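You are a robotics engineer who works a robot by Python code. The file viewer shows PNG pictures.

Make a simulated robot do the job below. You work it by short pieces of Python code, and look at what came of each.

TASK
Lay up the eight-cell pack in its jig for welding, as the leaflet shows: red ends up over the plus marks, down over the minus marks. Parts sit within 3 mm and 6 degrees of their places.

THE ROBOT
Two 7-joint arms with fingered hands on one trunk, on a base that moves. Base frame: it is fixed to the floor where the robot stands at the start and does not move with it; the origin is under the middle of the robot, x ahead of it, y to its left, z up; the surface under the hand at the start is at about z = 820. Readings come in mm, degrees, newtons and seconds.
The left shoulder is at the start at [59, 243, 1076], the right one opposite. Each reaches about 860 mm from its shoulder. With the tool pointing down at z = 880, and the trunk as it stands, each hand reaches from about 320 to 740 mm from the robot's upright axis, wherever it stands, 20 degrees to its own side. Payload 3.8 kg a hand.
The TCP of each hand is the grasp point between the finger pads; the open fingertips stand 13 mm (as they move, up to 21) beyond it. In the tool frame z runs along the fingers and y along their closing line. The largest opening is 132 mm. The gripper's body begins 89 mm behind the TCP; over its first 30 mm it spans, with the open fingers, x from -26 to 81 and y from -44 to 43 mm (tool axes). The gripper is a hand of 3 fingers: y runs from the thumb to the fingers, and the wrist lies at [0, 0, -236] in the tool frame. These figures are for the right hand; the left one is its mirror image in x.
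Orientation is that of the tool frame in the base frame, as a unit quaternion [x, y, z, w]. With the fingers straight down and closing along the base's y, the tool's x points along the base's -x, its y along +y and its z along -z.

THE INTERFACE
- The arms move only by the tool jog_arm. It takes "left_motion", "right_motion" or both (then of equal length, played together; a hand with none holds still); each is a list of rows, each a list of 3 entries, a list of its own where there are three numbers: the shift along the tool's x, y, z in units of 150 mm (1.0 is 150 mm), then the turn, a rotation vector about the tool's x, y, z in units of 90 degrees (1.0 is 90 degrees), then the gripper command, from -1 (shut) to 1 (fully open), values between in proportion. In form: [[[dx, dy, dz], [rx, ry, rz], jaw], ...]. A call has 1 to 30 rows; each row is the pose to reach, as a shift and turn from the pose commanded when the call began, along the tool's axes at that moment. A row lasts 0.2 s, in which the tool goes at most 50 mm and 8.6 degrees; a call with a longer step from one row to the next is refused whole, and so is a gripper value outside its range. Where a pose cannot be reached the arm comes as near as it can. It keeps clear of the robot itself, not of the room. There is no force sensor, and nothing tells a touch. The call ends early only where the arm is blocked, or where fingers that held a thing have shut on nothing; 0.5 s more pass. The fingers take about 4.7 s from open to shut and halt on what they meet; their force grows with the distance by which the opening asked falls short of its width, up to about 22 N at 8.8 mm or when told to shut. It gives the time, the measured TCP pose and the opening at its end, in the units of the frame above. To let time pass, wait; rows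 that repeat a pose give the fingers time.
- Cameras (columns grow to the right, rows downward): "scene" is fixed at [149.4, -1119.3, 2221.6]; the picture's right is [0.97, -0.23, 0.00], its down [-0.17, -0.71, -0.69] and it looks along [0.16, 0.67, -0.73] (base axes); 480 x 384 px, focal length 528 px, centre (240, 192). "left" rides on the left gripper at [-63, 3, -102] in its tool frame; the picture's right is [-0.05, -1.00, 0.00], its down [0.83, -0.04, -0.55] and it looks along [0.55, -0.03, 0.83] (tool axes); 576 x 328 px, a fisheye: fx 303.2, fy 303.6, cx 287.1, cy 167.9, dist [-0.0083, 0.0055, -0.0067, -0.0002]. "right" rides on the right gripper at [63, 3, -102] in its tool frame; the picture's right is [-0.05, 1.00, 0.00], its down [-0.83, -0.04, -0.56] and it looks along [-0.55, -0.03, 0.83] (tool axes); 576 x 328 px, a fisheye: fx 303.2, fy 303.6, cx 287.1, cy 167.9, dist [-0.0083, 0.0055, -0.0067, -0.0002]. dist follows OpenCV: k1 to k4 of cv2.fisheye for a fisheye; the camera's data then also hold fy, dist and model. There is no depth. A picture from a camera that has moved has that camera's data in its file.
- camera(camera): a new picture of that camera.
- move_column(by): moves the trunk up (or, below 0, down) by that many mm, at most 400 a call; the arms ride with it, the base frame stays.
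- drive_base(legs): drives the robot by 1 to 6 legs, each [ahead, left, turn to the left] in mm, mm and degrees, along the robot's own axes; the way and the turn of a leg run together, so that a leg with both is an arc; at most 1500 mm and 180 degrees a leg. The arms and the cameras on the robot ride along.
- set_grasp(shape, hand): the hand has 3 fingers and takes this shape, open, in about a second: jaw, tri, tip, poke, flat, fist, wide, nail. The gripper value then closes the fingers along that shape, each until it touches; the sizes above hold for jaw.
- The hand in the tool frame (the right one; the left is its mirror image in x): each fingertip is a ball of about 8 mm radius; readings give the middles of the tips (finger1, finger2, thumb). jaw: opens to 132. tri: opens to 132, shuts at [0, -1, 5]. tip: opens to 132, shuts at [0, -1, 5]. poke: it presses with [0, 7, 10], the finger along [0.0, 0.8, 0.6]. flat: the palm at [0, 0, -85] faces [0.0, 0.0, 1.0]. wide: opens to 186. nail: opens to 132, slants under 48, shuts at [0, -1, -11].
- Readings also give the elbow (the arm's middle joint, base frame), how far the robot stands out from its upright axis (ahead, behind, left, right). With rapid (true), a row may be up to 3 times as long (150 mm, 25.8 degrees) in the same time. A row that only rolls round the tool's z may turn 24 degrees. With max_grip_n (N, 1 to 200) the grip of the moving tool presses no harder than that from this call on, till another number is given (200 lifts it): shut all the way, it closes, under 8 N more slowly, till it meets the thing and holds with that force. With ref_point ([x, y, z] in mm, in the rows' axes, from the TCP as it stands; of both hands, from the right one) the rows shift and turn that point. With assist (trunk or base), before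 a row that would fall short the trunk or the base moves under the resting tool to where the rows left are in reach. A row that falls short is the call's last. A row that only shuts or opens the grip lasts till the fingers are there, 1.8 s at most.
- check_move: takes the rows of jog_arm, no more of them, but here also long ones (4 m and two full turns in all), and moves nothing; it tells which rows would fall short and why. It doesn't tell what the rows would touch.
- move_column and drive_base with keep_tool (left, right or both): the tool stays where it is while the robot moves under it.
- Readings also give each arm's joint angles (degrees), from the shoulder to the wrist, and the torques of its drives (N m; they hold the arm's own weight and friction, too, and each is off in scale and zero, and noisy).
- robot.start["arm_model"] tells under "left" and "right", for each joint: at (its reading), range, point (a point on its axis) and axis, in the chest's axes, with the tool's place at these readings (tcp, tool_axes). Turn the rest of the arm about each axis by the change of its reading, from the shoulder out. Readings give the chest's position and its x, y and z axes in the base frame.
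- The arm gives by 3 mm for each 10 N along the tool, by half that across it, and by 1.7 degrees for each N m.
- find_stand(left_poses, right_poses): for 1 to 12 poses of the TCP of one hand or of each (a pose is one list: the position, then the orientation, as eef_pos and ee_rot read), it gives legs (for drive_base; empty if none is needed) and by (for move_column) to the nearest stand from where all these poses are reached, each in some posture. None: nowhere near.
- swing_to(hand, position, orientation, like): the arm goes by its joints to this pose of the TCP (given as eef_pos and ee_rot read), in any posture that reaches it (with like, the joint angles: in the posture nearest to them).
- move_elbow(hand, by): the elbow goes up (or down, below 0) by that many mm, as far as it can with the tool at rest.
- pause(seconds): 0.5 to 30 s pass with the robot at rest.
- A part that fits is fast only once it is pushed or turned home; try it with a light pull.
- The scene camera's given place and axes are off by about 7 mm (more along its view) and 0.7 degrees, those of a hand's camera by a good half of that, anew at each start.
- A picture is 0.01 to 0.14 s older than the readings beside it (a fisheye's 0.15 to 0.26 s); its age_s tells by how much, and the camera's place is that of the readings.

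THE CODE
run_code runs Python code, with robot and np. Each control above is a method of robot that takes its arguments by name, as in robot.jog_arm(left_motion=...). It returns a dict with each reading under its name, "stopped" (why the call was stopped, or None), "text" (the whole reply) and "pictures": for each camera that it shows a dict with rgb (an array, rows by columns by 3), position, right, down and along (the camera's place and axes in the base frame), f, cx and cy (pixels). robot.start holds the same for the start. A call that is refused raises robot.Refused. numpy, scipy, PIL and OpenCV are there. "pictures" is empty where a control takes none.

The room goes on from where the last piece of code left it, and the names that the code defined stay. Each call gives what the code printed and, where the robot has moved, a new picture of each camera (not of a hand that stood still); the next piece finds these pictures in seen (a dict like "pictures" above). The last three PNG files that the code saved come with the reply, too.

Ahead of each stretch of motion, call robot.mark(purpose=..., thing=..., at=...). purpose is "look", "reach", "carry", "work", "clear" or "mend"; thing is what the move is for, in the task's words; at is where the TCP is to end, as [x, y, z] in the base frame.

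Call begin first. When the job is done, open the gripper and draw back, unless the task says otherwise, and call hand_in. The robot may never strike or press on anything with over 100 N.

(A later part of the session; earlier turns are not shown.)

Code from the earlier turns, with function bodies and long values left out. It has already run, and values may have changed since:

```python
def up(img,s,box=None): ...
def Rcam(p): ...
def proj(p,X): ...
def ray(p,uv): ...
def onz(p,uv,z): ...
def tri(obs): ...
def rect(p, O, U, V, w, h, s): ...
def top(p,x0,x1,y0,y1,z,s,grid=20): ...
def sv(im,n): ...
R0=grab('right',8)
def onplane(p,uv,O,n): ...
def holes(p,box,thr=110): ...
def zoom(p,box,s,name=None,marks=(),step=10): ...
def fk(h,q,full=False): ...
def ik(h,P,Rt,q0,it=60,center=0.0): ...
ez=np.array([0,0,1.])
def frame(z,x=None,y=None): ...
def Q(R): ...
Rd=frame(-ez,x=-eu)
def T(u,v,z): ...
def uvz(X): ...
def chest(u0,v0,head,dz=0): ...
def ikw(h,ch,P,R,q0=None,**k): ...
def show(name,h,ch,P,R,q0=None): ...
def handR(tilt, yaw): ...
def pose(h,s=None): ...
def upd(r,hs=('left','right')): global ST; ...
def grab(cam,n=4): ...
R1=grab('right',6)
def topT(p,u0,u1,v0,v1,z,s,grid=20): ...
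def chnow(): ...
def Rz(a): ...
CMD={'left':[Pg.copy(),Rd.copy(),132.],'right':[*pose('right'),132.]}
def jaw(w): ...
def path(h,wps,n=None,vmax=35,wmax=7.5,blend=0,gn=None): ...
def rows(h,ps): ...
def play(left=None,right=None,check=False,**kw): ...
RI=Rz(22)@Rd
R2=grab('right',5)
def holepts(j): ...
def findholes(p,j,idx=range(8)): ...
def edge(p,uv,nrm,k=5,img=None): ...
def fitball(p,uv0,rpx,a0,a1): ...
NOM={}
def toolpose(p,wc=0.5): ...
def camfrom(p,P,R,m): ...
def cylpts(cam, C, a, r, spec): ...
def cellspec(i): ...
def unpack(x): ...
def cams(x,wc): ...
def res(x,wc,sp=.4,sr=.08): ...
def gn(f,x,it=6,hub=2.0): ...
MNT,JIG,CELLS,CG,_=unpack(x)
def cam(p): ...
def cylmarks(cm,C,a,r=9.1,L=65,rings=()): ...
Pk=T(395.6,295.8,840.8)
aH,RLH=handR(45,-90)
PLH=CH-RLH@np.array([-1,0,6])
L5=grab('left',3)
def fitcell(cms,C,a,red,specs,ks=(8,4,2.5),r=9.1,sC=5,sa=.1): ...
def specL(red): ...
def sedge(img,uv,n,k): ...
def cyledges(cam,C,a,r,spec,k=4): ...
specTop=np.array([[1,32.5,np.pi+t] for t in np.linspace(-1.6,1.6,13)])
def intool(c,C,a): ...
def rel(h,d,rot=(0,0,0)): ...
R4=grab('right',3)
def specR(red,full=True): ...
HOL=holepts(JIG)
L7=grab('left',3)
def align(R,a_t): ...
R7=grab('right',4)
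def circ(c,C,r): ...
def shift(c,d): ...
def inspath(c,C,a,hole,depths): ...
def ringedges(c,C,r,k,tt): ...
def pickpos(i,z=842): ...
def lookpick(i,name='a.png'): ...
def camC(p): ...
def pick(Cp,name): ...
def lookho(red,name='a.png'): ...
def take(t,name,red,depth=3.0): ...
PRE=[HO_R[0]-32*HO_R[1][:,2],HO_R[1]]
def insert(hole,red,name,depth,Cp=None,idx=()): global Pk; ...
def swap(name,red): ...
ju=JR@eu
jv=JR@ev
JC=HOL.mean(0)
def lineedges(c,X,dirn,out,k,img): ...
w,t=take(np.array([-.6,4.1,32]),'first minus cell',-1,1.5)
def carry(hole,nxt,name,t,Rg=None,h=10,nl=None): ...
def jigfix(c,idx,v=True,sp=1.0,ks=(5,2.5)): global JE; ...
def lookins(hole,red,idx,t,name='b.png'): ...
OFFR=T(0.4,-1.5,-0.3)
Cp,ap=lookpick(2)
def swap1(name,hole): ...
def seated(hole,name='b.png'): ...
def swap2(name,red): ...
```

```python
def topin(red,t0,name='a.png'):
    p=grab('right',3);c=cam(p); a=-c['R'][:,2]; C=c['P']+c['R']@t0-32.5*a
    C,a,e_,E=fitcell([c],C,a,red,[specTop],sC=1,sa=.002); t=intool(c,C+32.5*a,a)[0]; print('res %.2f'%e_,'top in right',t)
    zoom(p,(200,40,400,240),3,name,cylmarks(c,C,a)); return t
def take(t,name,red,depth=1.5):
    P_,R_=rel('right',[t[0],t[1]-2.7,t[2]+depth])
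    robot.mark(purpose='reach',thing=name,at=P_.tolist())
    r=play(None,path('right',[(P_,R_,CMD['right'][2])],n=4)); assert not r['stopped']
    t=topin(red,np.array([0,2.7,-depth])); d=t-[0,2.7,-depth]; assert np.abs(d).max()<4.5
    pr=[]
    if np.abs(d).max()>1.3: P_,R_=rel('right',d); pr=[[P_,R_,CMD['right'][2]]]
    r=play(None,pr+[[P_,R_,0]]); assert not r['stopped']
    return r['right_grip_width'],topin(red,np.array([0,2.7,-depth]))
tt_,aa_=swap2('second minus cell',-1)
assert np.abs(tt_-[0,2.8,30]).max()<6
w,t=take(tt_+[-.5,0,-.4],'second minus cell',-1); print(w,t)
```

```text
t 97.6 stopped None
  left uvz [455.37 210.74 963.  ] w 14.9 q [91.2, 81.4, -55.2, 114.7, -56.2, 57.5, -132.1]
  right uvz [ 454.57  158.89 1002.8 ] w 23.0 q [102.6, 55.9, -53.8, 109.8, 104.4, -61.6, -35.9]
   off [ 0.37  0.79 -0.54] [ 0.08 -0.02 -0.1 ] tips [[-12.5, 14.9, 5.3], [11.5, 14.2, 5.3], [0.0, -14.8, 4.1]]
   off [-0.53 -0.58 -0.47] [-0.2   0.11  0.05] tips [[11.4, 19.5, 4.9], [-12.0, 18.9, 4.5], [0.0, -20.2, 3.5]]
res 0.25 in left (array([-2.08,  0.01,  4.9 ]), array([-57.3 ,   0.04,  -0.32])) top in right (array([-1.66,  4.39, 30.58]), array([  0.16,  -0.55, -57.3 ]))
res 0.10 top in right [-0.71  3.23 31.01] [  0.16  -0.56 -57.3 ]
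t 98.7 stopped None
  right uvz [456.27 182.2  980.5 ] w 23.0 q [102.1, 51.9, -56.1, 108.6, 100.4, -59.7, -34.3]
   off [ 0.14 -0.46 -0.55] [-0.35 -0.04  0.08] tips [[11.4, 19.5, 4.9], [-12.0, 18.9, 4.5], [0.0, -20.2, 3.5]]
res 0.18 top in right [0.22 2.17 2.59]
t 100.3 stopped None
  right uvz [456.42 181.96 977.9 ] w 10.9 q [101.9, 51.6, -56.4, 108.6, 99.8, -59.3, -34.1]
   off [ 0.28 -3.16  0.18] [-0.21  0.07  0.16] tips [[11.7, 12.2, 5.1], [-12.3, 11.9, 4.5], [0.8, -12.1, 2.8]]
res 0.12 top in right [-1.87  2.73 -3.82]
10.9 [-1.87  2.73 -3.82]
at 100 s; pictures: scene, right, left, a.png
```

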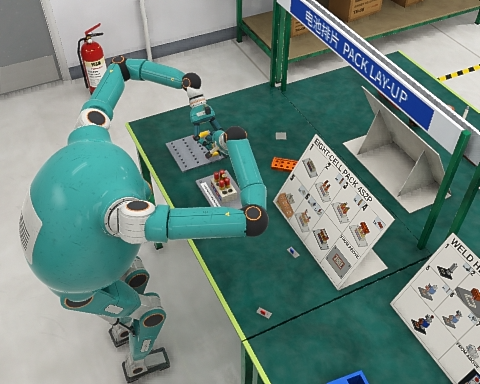

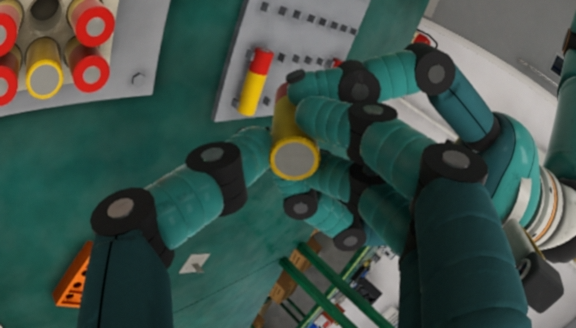

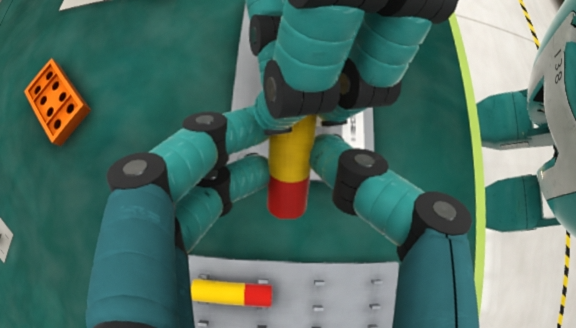

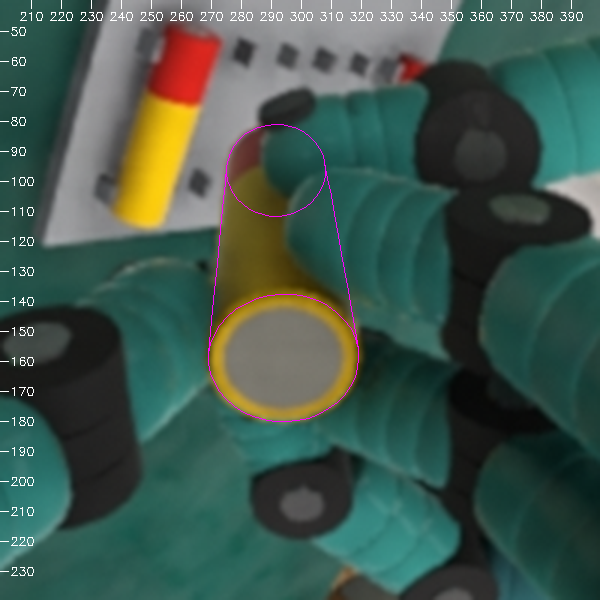

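```python
t=np.array([-1.0,2.7,-5.1])
OFFR=T(0.4,-1.5,0.3)
carry(5,(pickpos(7,885),Rd,27),'second minus cell',t)
Cp,ap=lookpick(7); ci,Ci,ai=lookins(5,-1,[3,7],t)
```

```text
t 101.5 stopped None
  left uvz [455.42 210.93 962.9 ] w 25.9 q [91.2, 81.4, -55.2, 114.7, -56.2, 57.5, -132.0]
   off [ 0.42  0.98 -0.64] [ 0.08 -0.02 -0.1 ] tips [[-11.7, 20.6, 5.0], [11.1, 21.4, 5.7], [-0.6, -21.0, 4.1]]
t 105.5 stopped None
  left uvz [492.8  294.46 885.  ] w 26.4 q [109.1, 68.7, -75.9, 106.1, -82.9, 86.6, -28.6]
  right uvz [435.33 105.86 931.3 ] w 10.9 q [119.8, 43.6, -73.4, 103.3, 100.6, -90.9, -25.1]
   off [-0.04 -0.88  0.  ] [-0.   -0.   -0.27] tips [[-11.7, 20.6, 5.0], [11.1, 21.4, 5.7], [0.2, -22.8, 3.5]]
   off [ 1.61 -1.25  0.17] [-0.28 -0.22 -0.11] tips [[11.7, 12.2, 5.1], [-12.3, 11.9, 4.5], [0.8, -12.1, 2.8]]
cell 7 [494.16 295.54 834.3 ] d [ 0.32  0.2  -1.2 ] [57.3  -0.05  0.18] res 0.19 28
  jigfix right [ 1.36 -0.12 -0.94] r 9.28 n 90 res 0.34 sd [0.14 0.06 0.33]
foot [1.94 0.45 9.22] lean [-0.6  -0.56 57.29] res 0.10 40 (array([-0.68,  2.85, -5.24]), array([  0.77,   0.74, -57.29]))
at 105 s; pictures: scene, right, left, a.png, b.png
```

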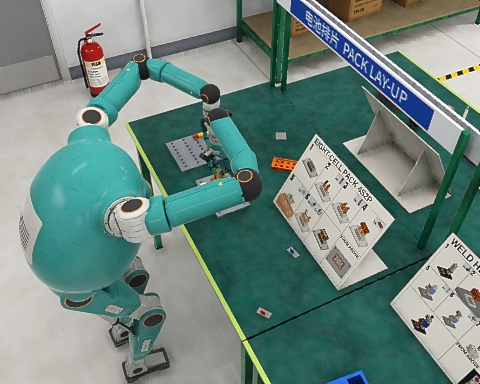

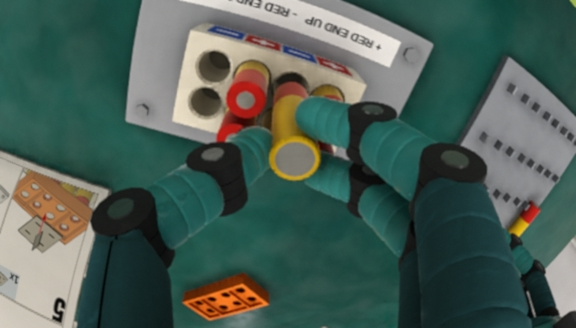

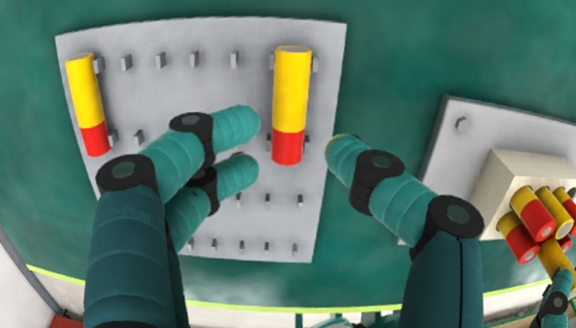

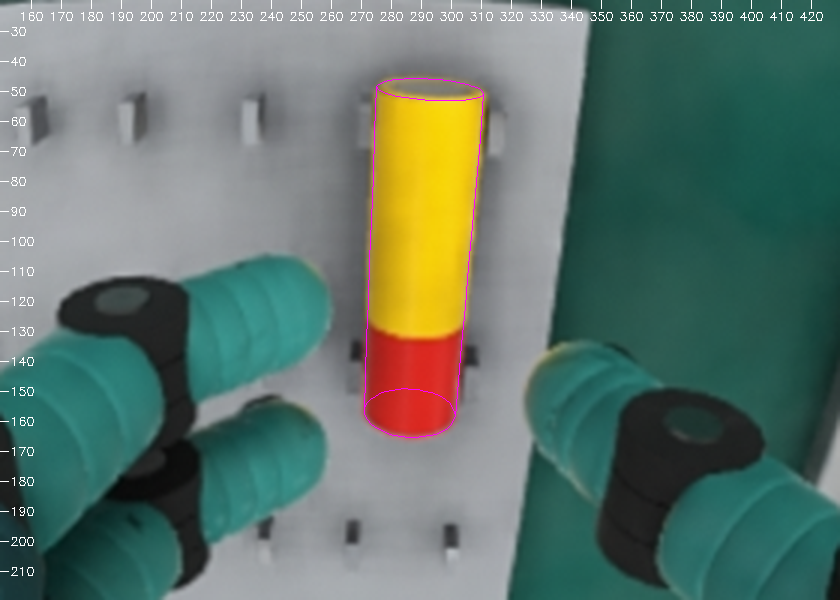

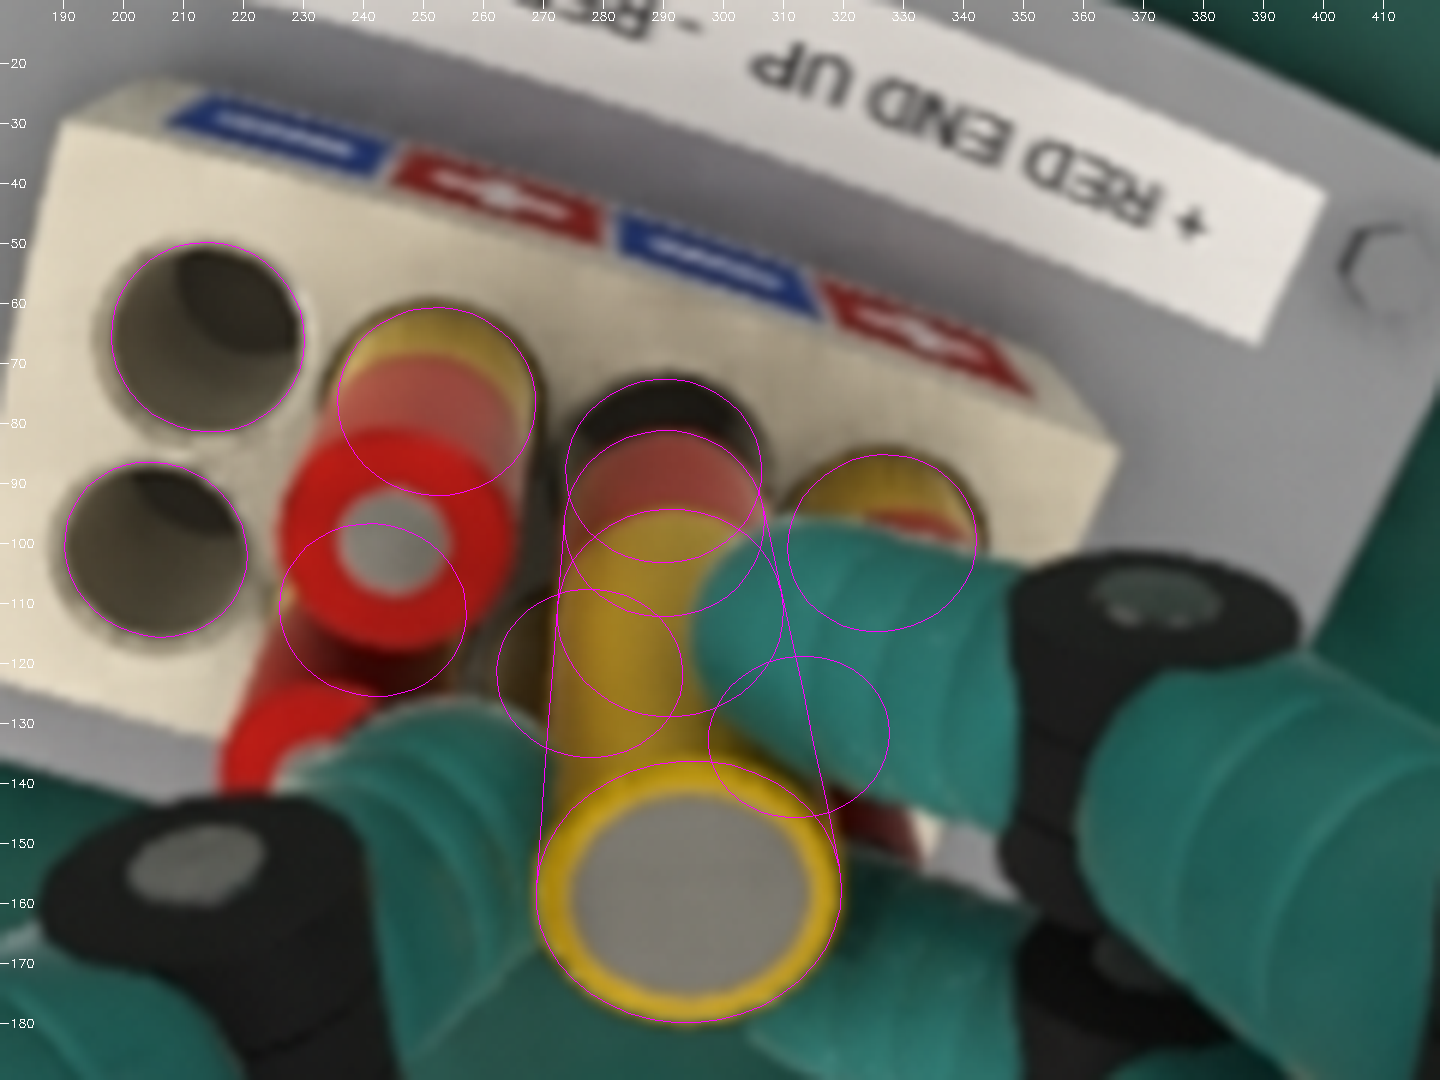

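```python
insert(5,-1,'second minus cell',8.8,Cp,[7,3])
```

```text
t 106.9 stopped None
  left uvz [493.13 294.59 841.5 ] w 26.7 q [104.9, 67.1, -77.5, 105.8, -87.2, 82.7, -28.2]
  right uvz [432.79 106.86 913.1 ] w 11.0 q [118.1, 43.0, -74.2, 103.7, 99.3, -90.0, -24.9]
   off [-0.33 -0.96  0.2 ] [-0.01 -0.11 -0.27] tips [[-11.7, 20.6, 5.0], [11.1, 21.4, 5.7], [0.2, -22.8, 3.5]]
   off [ 0.38 -0.4  -0.04] [ 0.11 -0.15 -0.21] tips [[11.7, 12.2, 5.1], [-12.3, 11.9, 4.5], [0.8, -12.1, 2.8]]
dtorque [-0.43 -0.14  0.12  0.7   0.13  0.11 -0.01]
  jigfix right [ 0.49 -0.36 -3.37] r 9.14 n 80 res 0.35 sd [0.15 0.07 0.35]
foot [  0.68  -0.08 -12.69] res 0.09 (array([-1.03,  2.91, -4.73]), array([  0.72,   0.63, -57.29]))
at 107 s; pictures: scene, right, left, a.png
```

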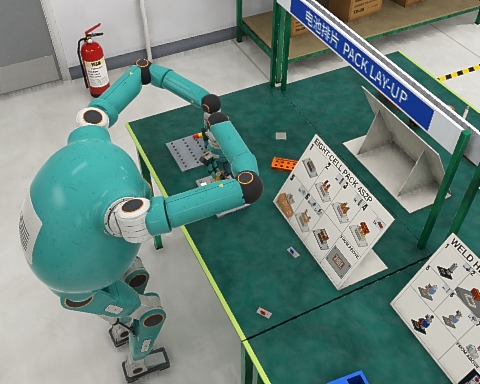

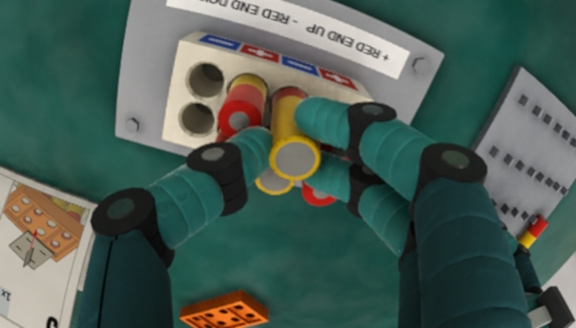

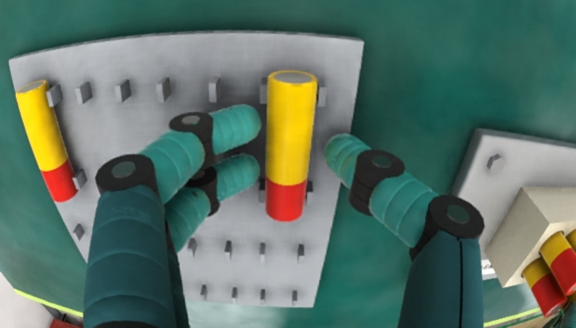

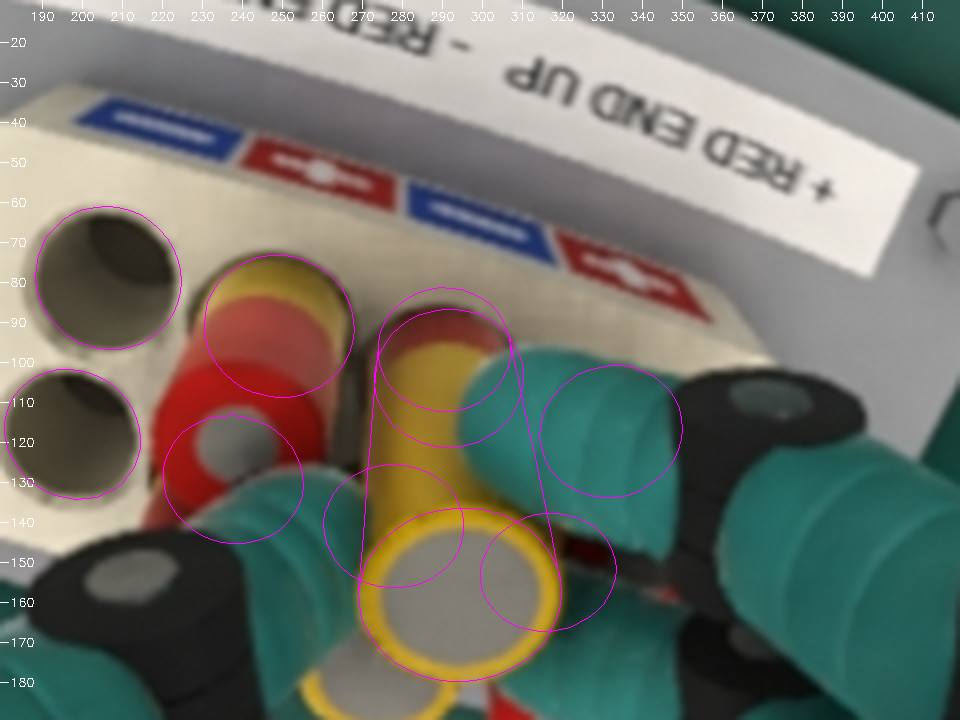

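```python
def jigfix(c,idx,v=True,sp=1.0,ks=(5,2.5)):
    global JE
    x=np.zeros(4); tt=np.linspace(0,2*np.pi,24,endpoint=False); rad=np.c_[np.cos(tt),np.sin(tt),0*tt]
    for k in ks:
        E=[]; cc=shift(c,x[:3])
        for i in idx:
            X,e,n,g,ci,co,uv=ringedges(cc,HOL[i],9.35,k,tt)
            ok=(g>10)&(ci[:,0]>ci[:,1]-4)&(ci[:,0]-ci[:,2]<35)&(co[:,2]>90)&(co[:,0]>co[:,1])&(co[:,0]<co[:,1]+25)&(np.linalg.norm(e-uv,axis=1)<k-.3)&(uv[:,1]>4)&(uv[:,0]>4)&(uv[:,0]<571)
            E.append((X[ok],e[ok],n[ok],rad[ok]))
        for out,dn,h,l,m in ((ju,jv,29.7,49,21),(-ju,jv,29.7,49.5,2),(jv,ju,52.9,26,13),(-jv,ju,52.5,26,13)):
            X=JC+[0,0,.5]+h*out+np.linspace(-l,l,m)[:,None]*dn
            e,n,g,a,b,ok=lineedges(cc,X,dn,out,k,c['rgb'][...,1].astype(float)); ok&=(g>8)&(a[:,0]>140)&(a[:,2]>110)&(a[:,0]>a[:,2]+10)&(a[:,0]<a[:,1]+25)&(b[:,0]>b[:,1]-12)&(b[:,0]<b[:,1]+25)&(b[:,1]>70)
            E.append((X[ok],e[ok],n[ok],0*X[ok]))
        X,e,n,rd=[np.concatenate(z) for z in zip(*E)]
        x,sd,rr=gn(lambda d:np.r_[((proj(shift(c,d[:3]),X+d[3]*rd)-e)*n).sum(1)/.6,d[:3]/sp,d[3]/.1],x,5,.8)
    JE=e
    if v: print('  jigfix',c['h'],uvz(x[:3]),'r %.2f'%(9.35+x[3]),'n',len(X),'res %.2f'%(np.median(np.abs(rr))*.6),'sd',sd[:3])
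    return shift(c,x[:3])
swap1('third minus cell',5)
```

```text
t 108.4 stopped None
  left uvz [494.62 293.01 841.9 ] w 16.3 q [104.8, 67.2, -77.5, 105.9, -87.2, 82.7, -28.3]
  right uvz [432.79 106.86 913.2 ] w 22.2 q [118.1, 43.0, -74.2, 103.7, 99.3, -90.0, -24.9]
   off [ 1.15 -2.53  0.6 ] [-0.01 -0.11 -0.27] tips [[-12.4, 15.5, 4.7], [11.5, 15.3, 5.6], [0.1, -15.2, 2.5]]
   off [ 0.38 -0.4   0.06] [ 0.11 -0.15 -0.21] tips [[12.5, 18.5, 5.0], [-11.6, 18.1, 4.8], [-0.6, -18.6, 4.1]]
  jigfix right [-1.63  0.56 -1.33] r 9.35 n 18 res 0.15 sd [0.36 0.16 0.67]
top [-0.93  0.56 37.24] res 0.18 24
at 108 s; pictures: scene, right, left, b.png
```

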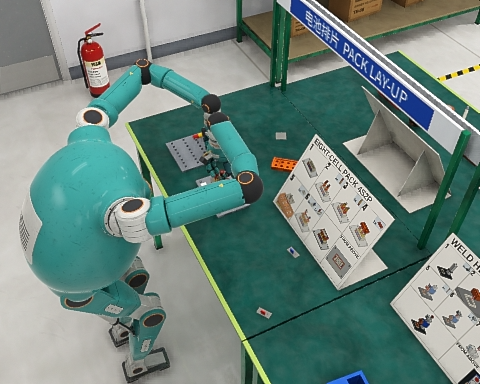

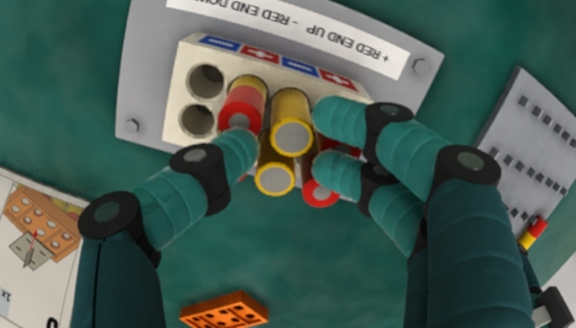

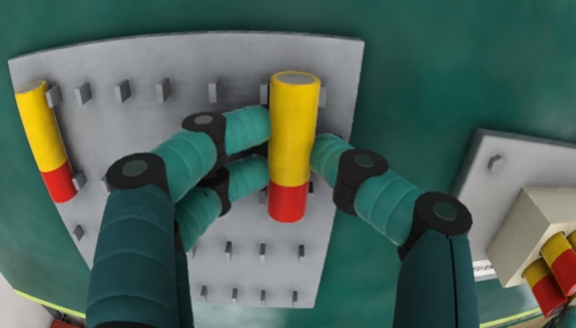

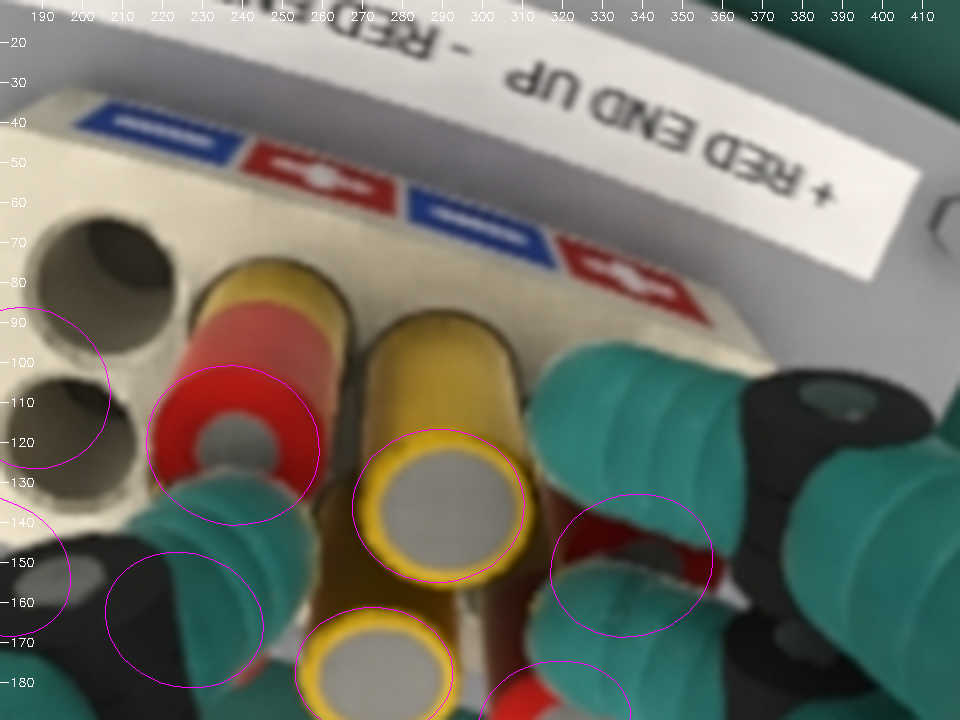

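```python
def take(t,name,red,depth=1.5):
    P_,R_=rel('right',[t[0]-.7,t[1]-2.8,t[2]+depth])
    robot.mark(purpose='reach',thing=name,at=P_.tolist())
    r=play(None,path('right',[(P_,R_,CMD['right'][2])],n=4)+[[P_,R_,0]]); assert not r['stopped']
    t=topin(red,np.array([0,2.7,-depth])); cp=NOM['right'][0]+MNT['right'][:3]; zz=.7*(-depth)+.3*t[2]
    return r['right_grip_width'],cp+(t-cp)*(zz-cp[2])/(t[2]-cp[2])
tt_,aa_=swap2('third minus cell',-1)
assert np.abs(tt_-[0,2.8,30]).max()<6
w,t=take(tt_,'third minus cell',-1); print(w,t)
assert 8<w<12.5 and abs(t[0])<2.6 and -5<t[2]<0.5
carry(3,(pickpos(4,885),Rd,27),'third minus cell',t)
Cp,ap=lookpick(4); ci,Ci,ai=lookins(3,-1,[7,3],t)
```

```text
t 112.5 stopped None
  left uvz [454.91 210.95 964.7 ] w 16.2 q [91.7, 81.5, -55.3, 114.8, -56.0, 57.6, -131.9]
  right uvz [ 455.37  159.22 1003.2 ] w 23.1 q [102.9, 56.0, -53.9, 109.9, 104.6, -61.3, -35.8]
   off [-0.09  1.    1.16] [0.17 0.11 0.02] tips [[-12.4, 15.5, 4.7], [11.5, 15.3, 5.6], [0.1, -15.2, 2.5]]
   off [ 0.26 -0.25 -0.07] [-0.1  -0.03  0.12] tips [[12.6, 18.9, 4.9], [-12.0, 18.9, 4.7], [-0.6, -19.9, 4.4]]
res 0.20 in left (array([-0.39, -0.1 ,  4.26]), array([-57.3 ,  -0.05,  -0.24])) top in right (array([-1.16,  5.25, 31.64]), array([ -0.03,  -0.51, -57.3 ]))
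res 0.11 top in right [-0.86  2.89 30.77] [ -0.03  -0.51 -57.3 ]
t 115.2 stopped None
  right uvz [456.3  181.89 980.7 ] w 9.9 q [103.1, 52.6, -57.3, 108.8, 101.1, -58.5, -34.4]
   off [-0.32 -0.68 -0.04] [-0.1  -0.03  0.12] tips [[11.5, 12.0, 6.1], [-11.4, 12.5, 6.1], [0.3, -13.1, 3.4]]
res 0.19 top in right [-0.05  2.04  0.3 ]
9.9 [ 0.69  2.05 -0.96]
t 116.5 stopped None
  left uvz [454.81 210.97 964.6 ] w 26.8 q [91.7, 81.5, -55.3, 114.8, -56.0, 57.6, -131.8]
   off [-0.19  1.02  1.06] [0.17 0.11 0.02] tips [[-12.7, 20.3, 4.7], [11.7, 21.2, 5.1], [-0.2, -22.1, 4.2]]
t 120.6 stopped None
  left uvz [492.18 421.87 885.5 ] w 27.4 q [99.6, 84.3, -69.6, 104.5, -82.6, 87.0, -46.5]
  right uvz [458.33  61.95 935.6 ] w 9.0 q [117.1, 50.0, -71.3, 103.4, 100.5, -92.8, -31.6]
   off [-1.49 -0.28  0.5 ] [-0.11  0.01 -0.16] tips [[-12.7, 20.3, 4.7], [13.0, 22.2, 4.2], [-0.2, -22.1, 4.2]]
   off [ 1.17 -0.85  0.32] [ 0.04  0.04 -0.1 ] tips [[11.5, 12.0, 6.1], [-11.4, 12.5, 6.1], [0.7, -11.9, 4.4]]
cell 4 [494.26 421.85 834.6 ] d [-0.41 -0.3  -0.9 ] [57.3  -0.09  0.19] res 0.20 28
  jigfix right [-0.7  -0.07 -0.71] r 9.40 n 48 res 0.29 sd [0.12 0.09 0.37]
foot [ 0.57 -0.16  7.69] lean [-0.62  0.35 57.3 ] res 0.13 35 (array([-0.09,  2.27,  0.66]), array([  0.44,   1.59, -57.28]))
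at 121 s; pictures: scene, right, left, a.png, b.png
```

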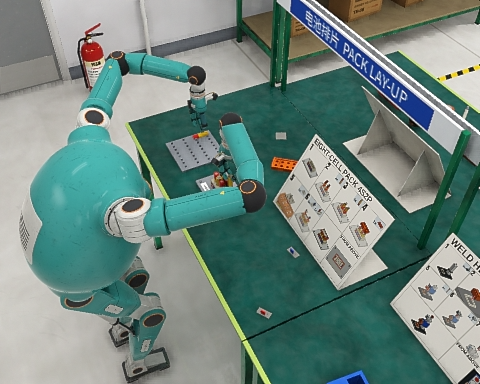

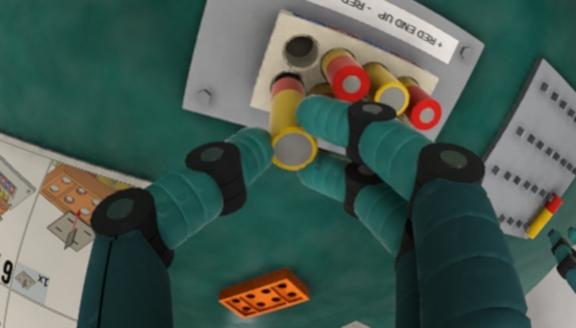

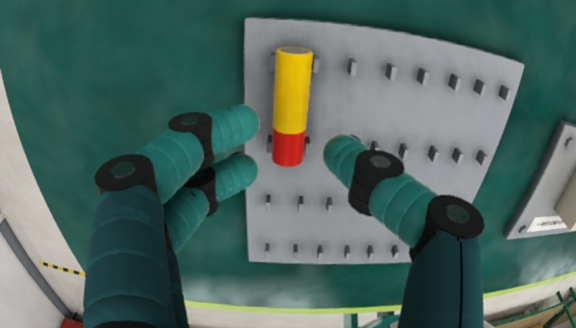

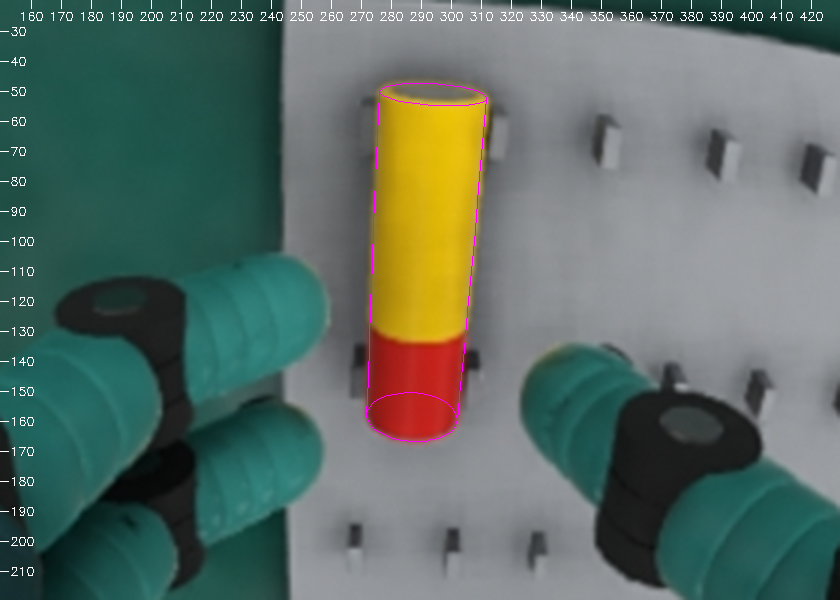

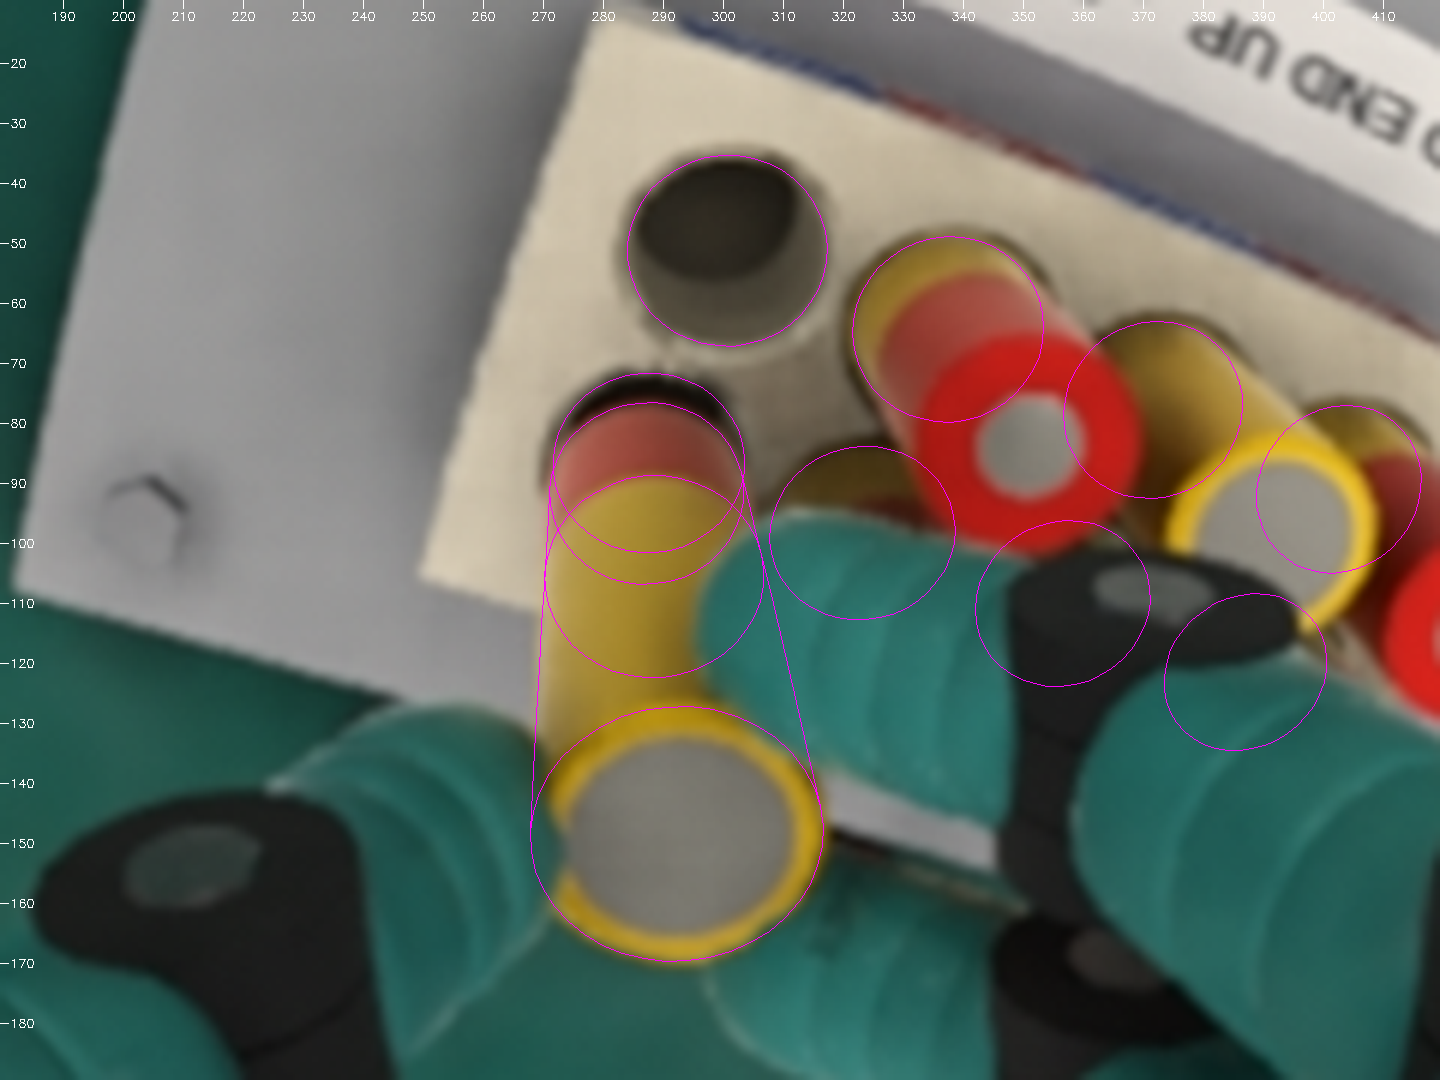

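```python
insert(3,-1,'third minus cell',14,Cp,[7])
```

```text
t 122.1 stopped None
  left uvz [493.84 421.08 841.9 ] w 27.3 q [97.6, 83.2, -73.7, 104.7, -85.3, 81.3, -46.1]
  right uvz [458.27  61.66 912.9 ] w 9.0 q [116.0, 50.0, -73.3, 104.1, 99.4, -90.4, -31.6]
   off [ 0.28 -0.77  0.45] [-0.11  0.01 -0.16] tips [[-12.7, 20.3, 4.7], [13.0, 22.2, 4.2], [-0.2, -22.1, 4.2]]
   off [ 0.97 -0.9  -0.68] [-0.24 -0.   -0.21] tips [[11.5, 12.0, 6.1], [-11.4, 12.5, 6.1], [0.7, -11.9, 4.4]]
dtorque [ 0.35 -0.73  0.11  0.14 -0.06  0.07 -0.03]
  jigfix right [ 0.71 -0.11  1.22] r 9.45 n 43 res 0.48 sd [0.11 0.09 0.32]
foot [ -0.07  -0.49 -11.32] res 0.17 (array([ 0.95,  2.21, -0.79]), array([  0.58,   1.56, -57.28]))
at 122 s; pictures: scene, right, left, a.png
```

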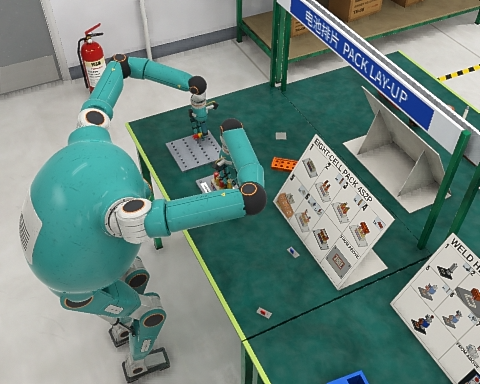

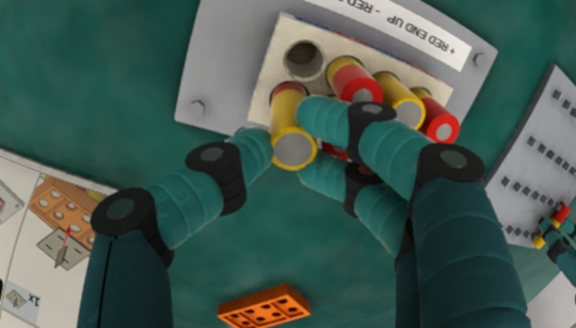

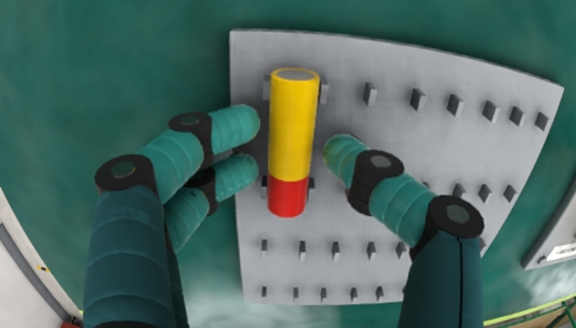

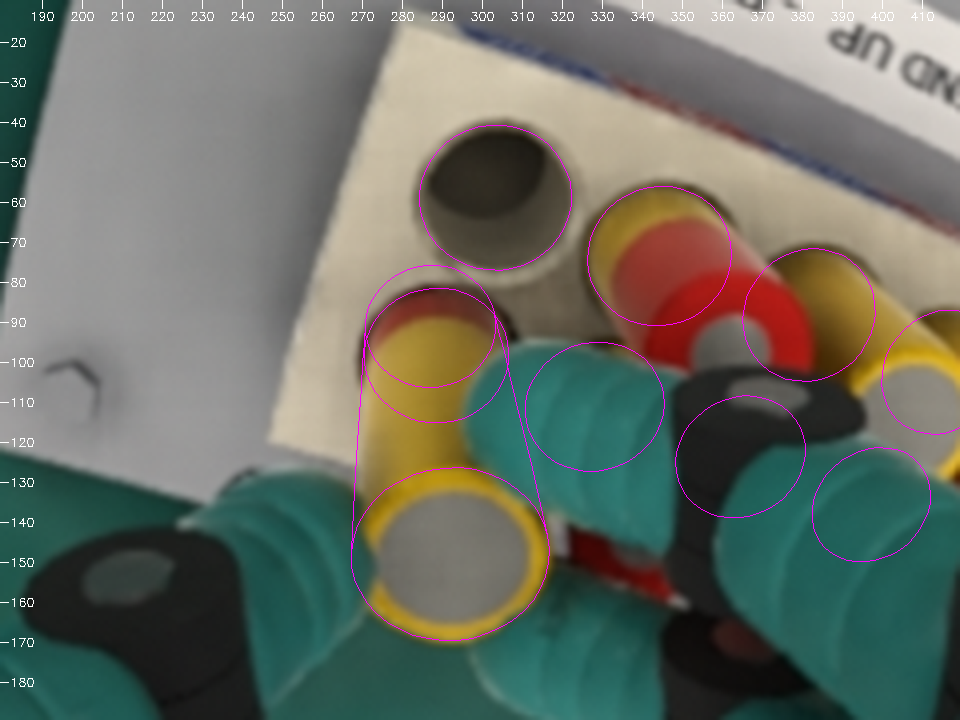

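```python
tp_=swap1('fourth minus cell',3); assert tp_[2]<40
tt_,aa_=swap2('fourth minus cell',-1)
assert np.abs(tt_-[0,2.8,30]).max()<6
w,t=take(tt_,'fourth minus cell',-1,2.0); print(w,t)
```

```text
t 123.5 stopped None
  left uvz [493.81 421.39 841.6 ] w 15.5 q [97.6, 83.2, -73.7, 104.7, -85.4, 81.3, -46.1]
  right uvz [458.29  61.75 913.4 ] w 21.9 q [116.0, 50.0, -73.3, 104.1, 99.4, -90.4, -31.6]
   off [ 0.25 -0.46  0.15] [ 0.    0.   -0.27] tips [[-12.2, 14.7, 4.9], [12.1, 15.5, 5.1], [-1.0, -14.6, 2.6]]
   off [ 0.99 -0.8  -0.18] [-0.23 -0.11 -0.21] tips [[12.0, 19.5, 5.0], [-11.6, 18.5, 5.6], [1.3, -19.9, 4.9]]
  jigfix right [-0.15 -0.04 -4.17] r 9.35 n 21 res 0.12 sd [0.21 0.11 0.35]
top [ 1.02  0.76 34.23] res 0.32 23
t 127.5 stopped None
  left uvz [455.31 208.7  963.9 ] w 14.9 q [89.6, 80.8, -53.0, 114.7, -57.1, 58.3, -131.0]
  right uvz [ 455.24  158.22 1003.5 ] w 21.7 q [103.4, 56.5, -54.9, 109.9, 105.0, -60.9, -36.0]
   off [ 0.31 -1.25  0.36] [-0.07  0.24  0.06] tips [[-12.2, 14.7, 4.9], [12.1, 15.5, 5.1], [0.0, -15.8, 3.7]]
   off [ 0.14 -1.25  0.23] [-0.3  -0.15  0.07] tips [[12.0, 19.5, 5.0], [-11.6, 18.5, 5.6], [1.3, -19.9, 4.9]]
res 0.21 in left (array([-0.72, -0.48,  4.67]), array([-57.3 ,  -0.3 ,   0.36])) top in right (array([-0.28,  3.36, 31.71]), array([  0.26,  -1.17, -57.29]))
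res 0.09 top in right [ 0.55  3.58 31.76] [  0.26  -1.17 -57.29]
t 129.9 stopped None
  right uvz [454.78 181.52 979.5 ] w 11.3 q [102.4, 52.5, -57.3, 109.0, 100.5, -58.3, -34.5]
   off [-0.29 -2.18 -0.25] [ 0.04 -0.18  0.21] tips [[12.6, 13.2, 5.2], [-11.7, 11.9, 5.5], [0.1, -12.3, 2.6]]
res 0.23 top in right [-1.57  2.86  0.24]
11.3 [-0.62  2.87 -1.33]
at 130 s; pictures: scene, right, left, b.png, a.png
```

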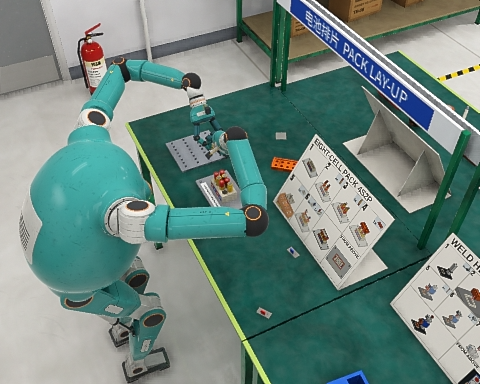

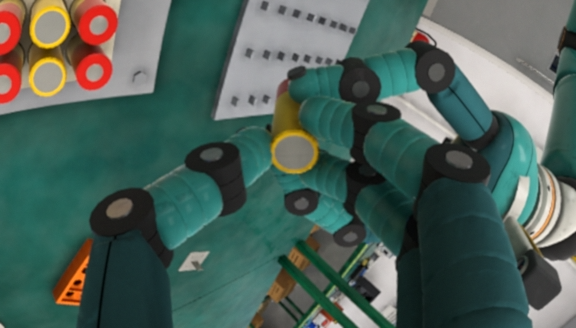

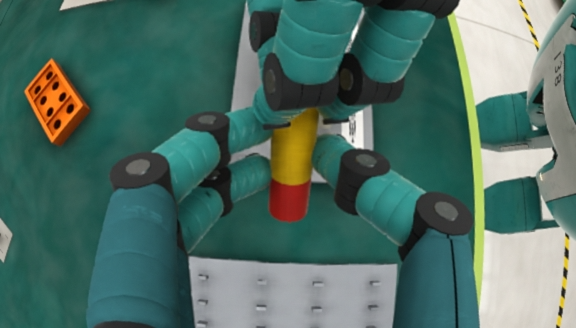

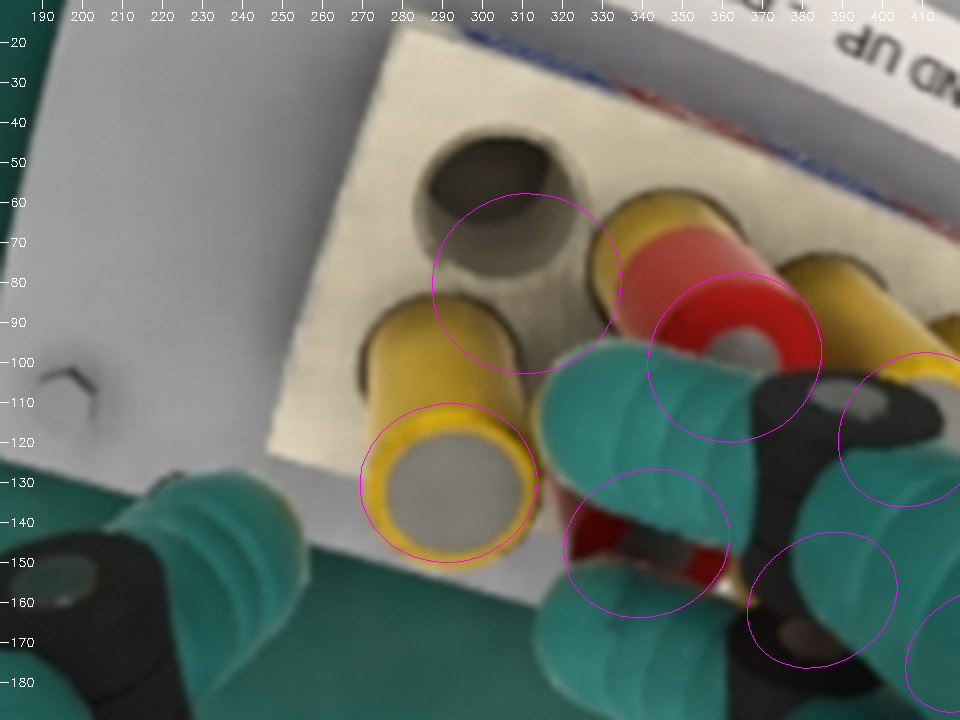

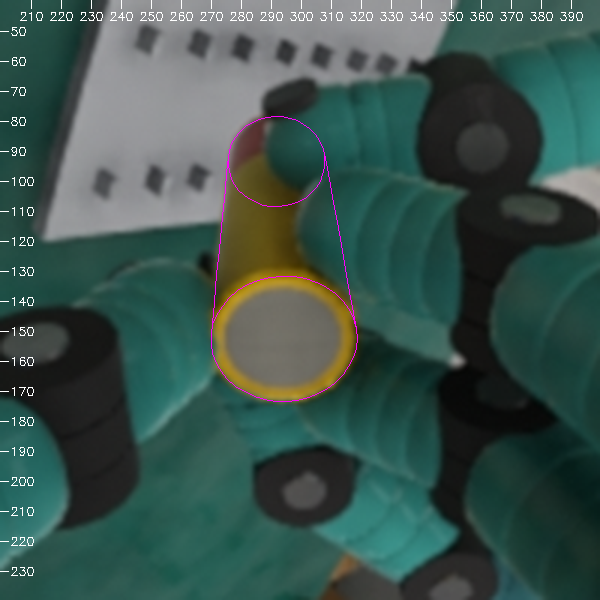

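```python
cs=[cam(p) for p in (R1,R2,R7,L5,L7)]
sv(np.vstack([np.hstack([topT(c,640,790,40,190,z,2.4) for c in cs]) for z in (840,820)]),'a.png')
cs2=[cam(p) for p in (R1,R2,R4,L7)]
sv(np.hstack([topT(c,740,860,220,340,821,3.5) for c in cs2]),'b.png')
c=cam(R0)
sv(np.hstack([topT(c,490,590,-310,-210,821,6,10),topT(c,290,390,-470,-370,821,6,10)]),'c.png')
```

```text
at 130 s; pictures: a.png, b.png, c.png
```

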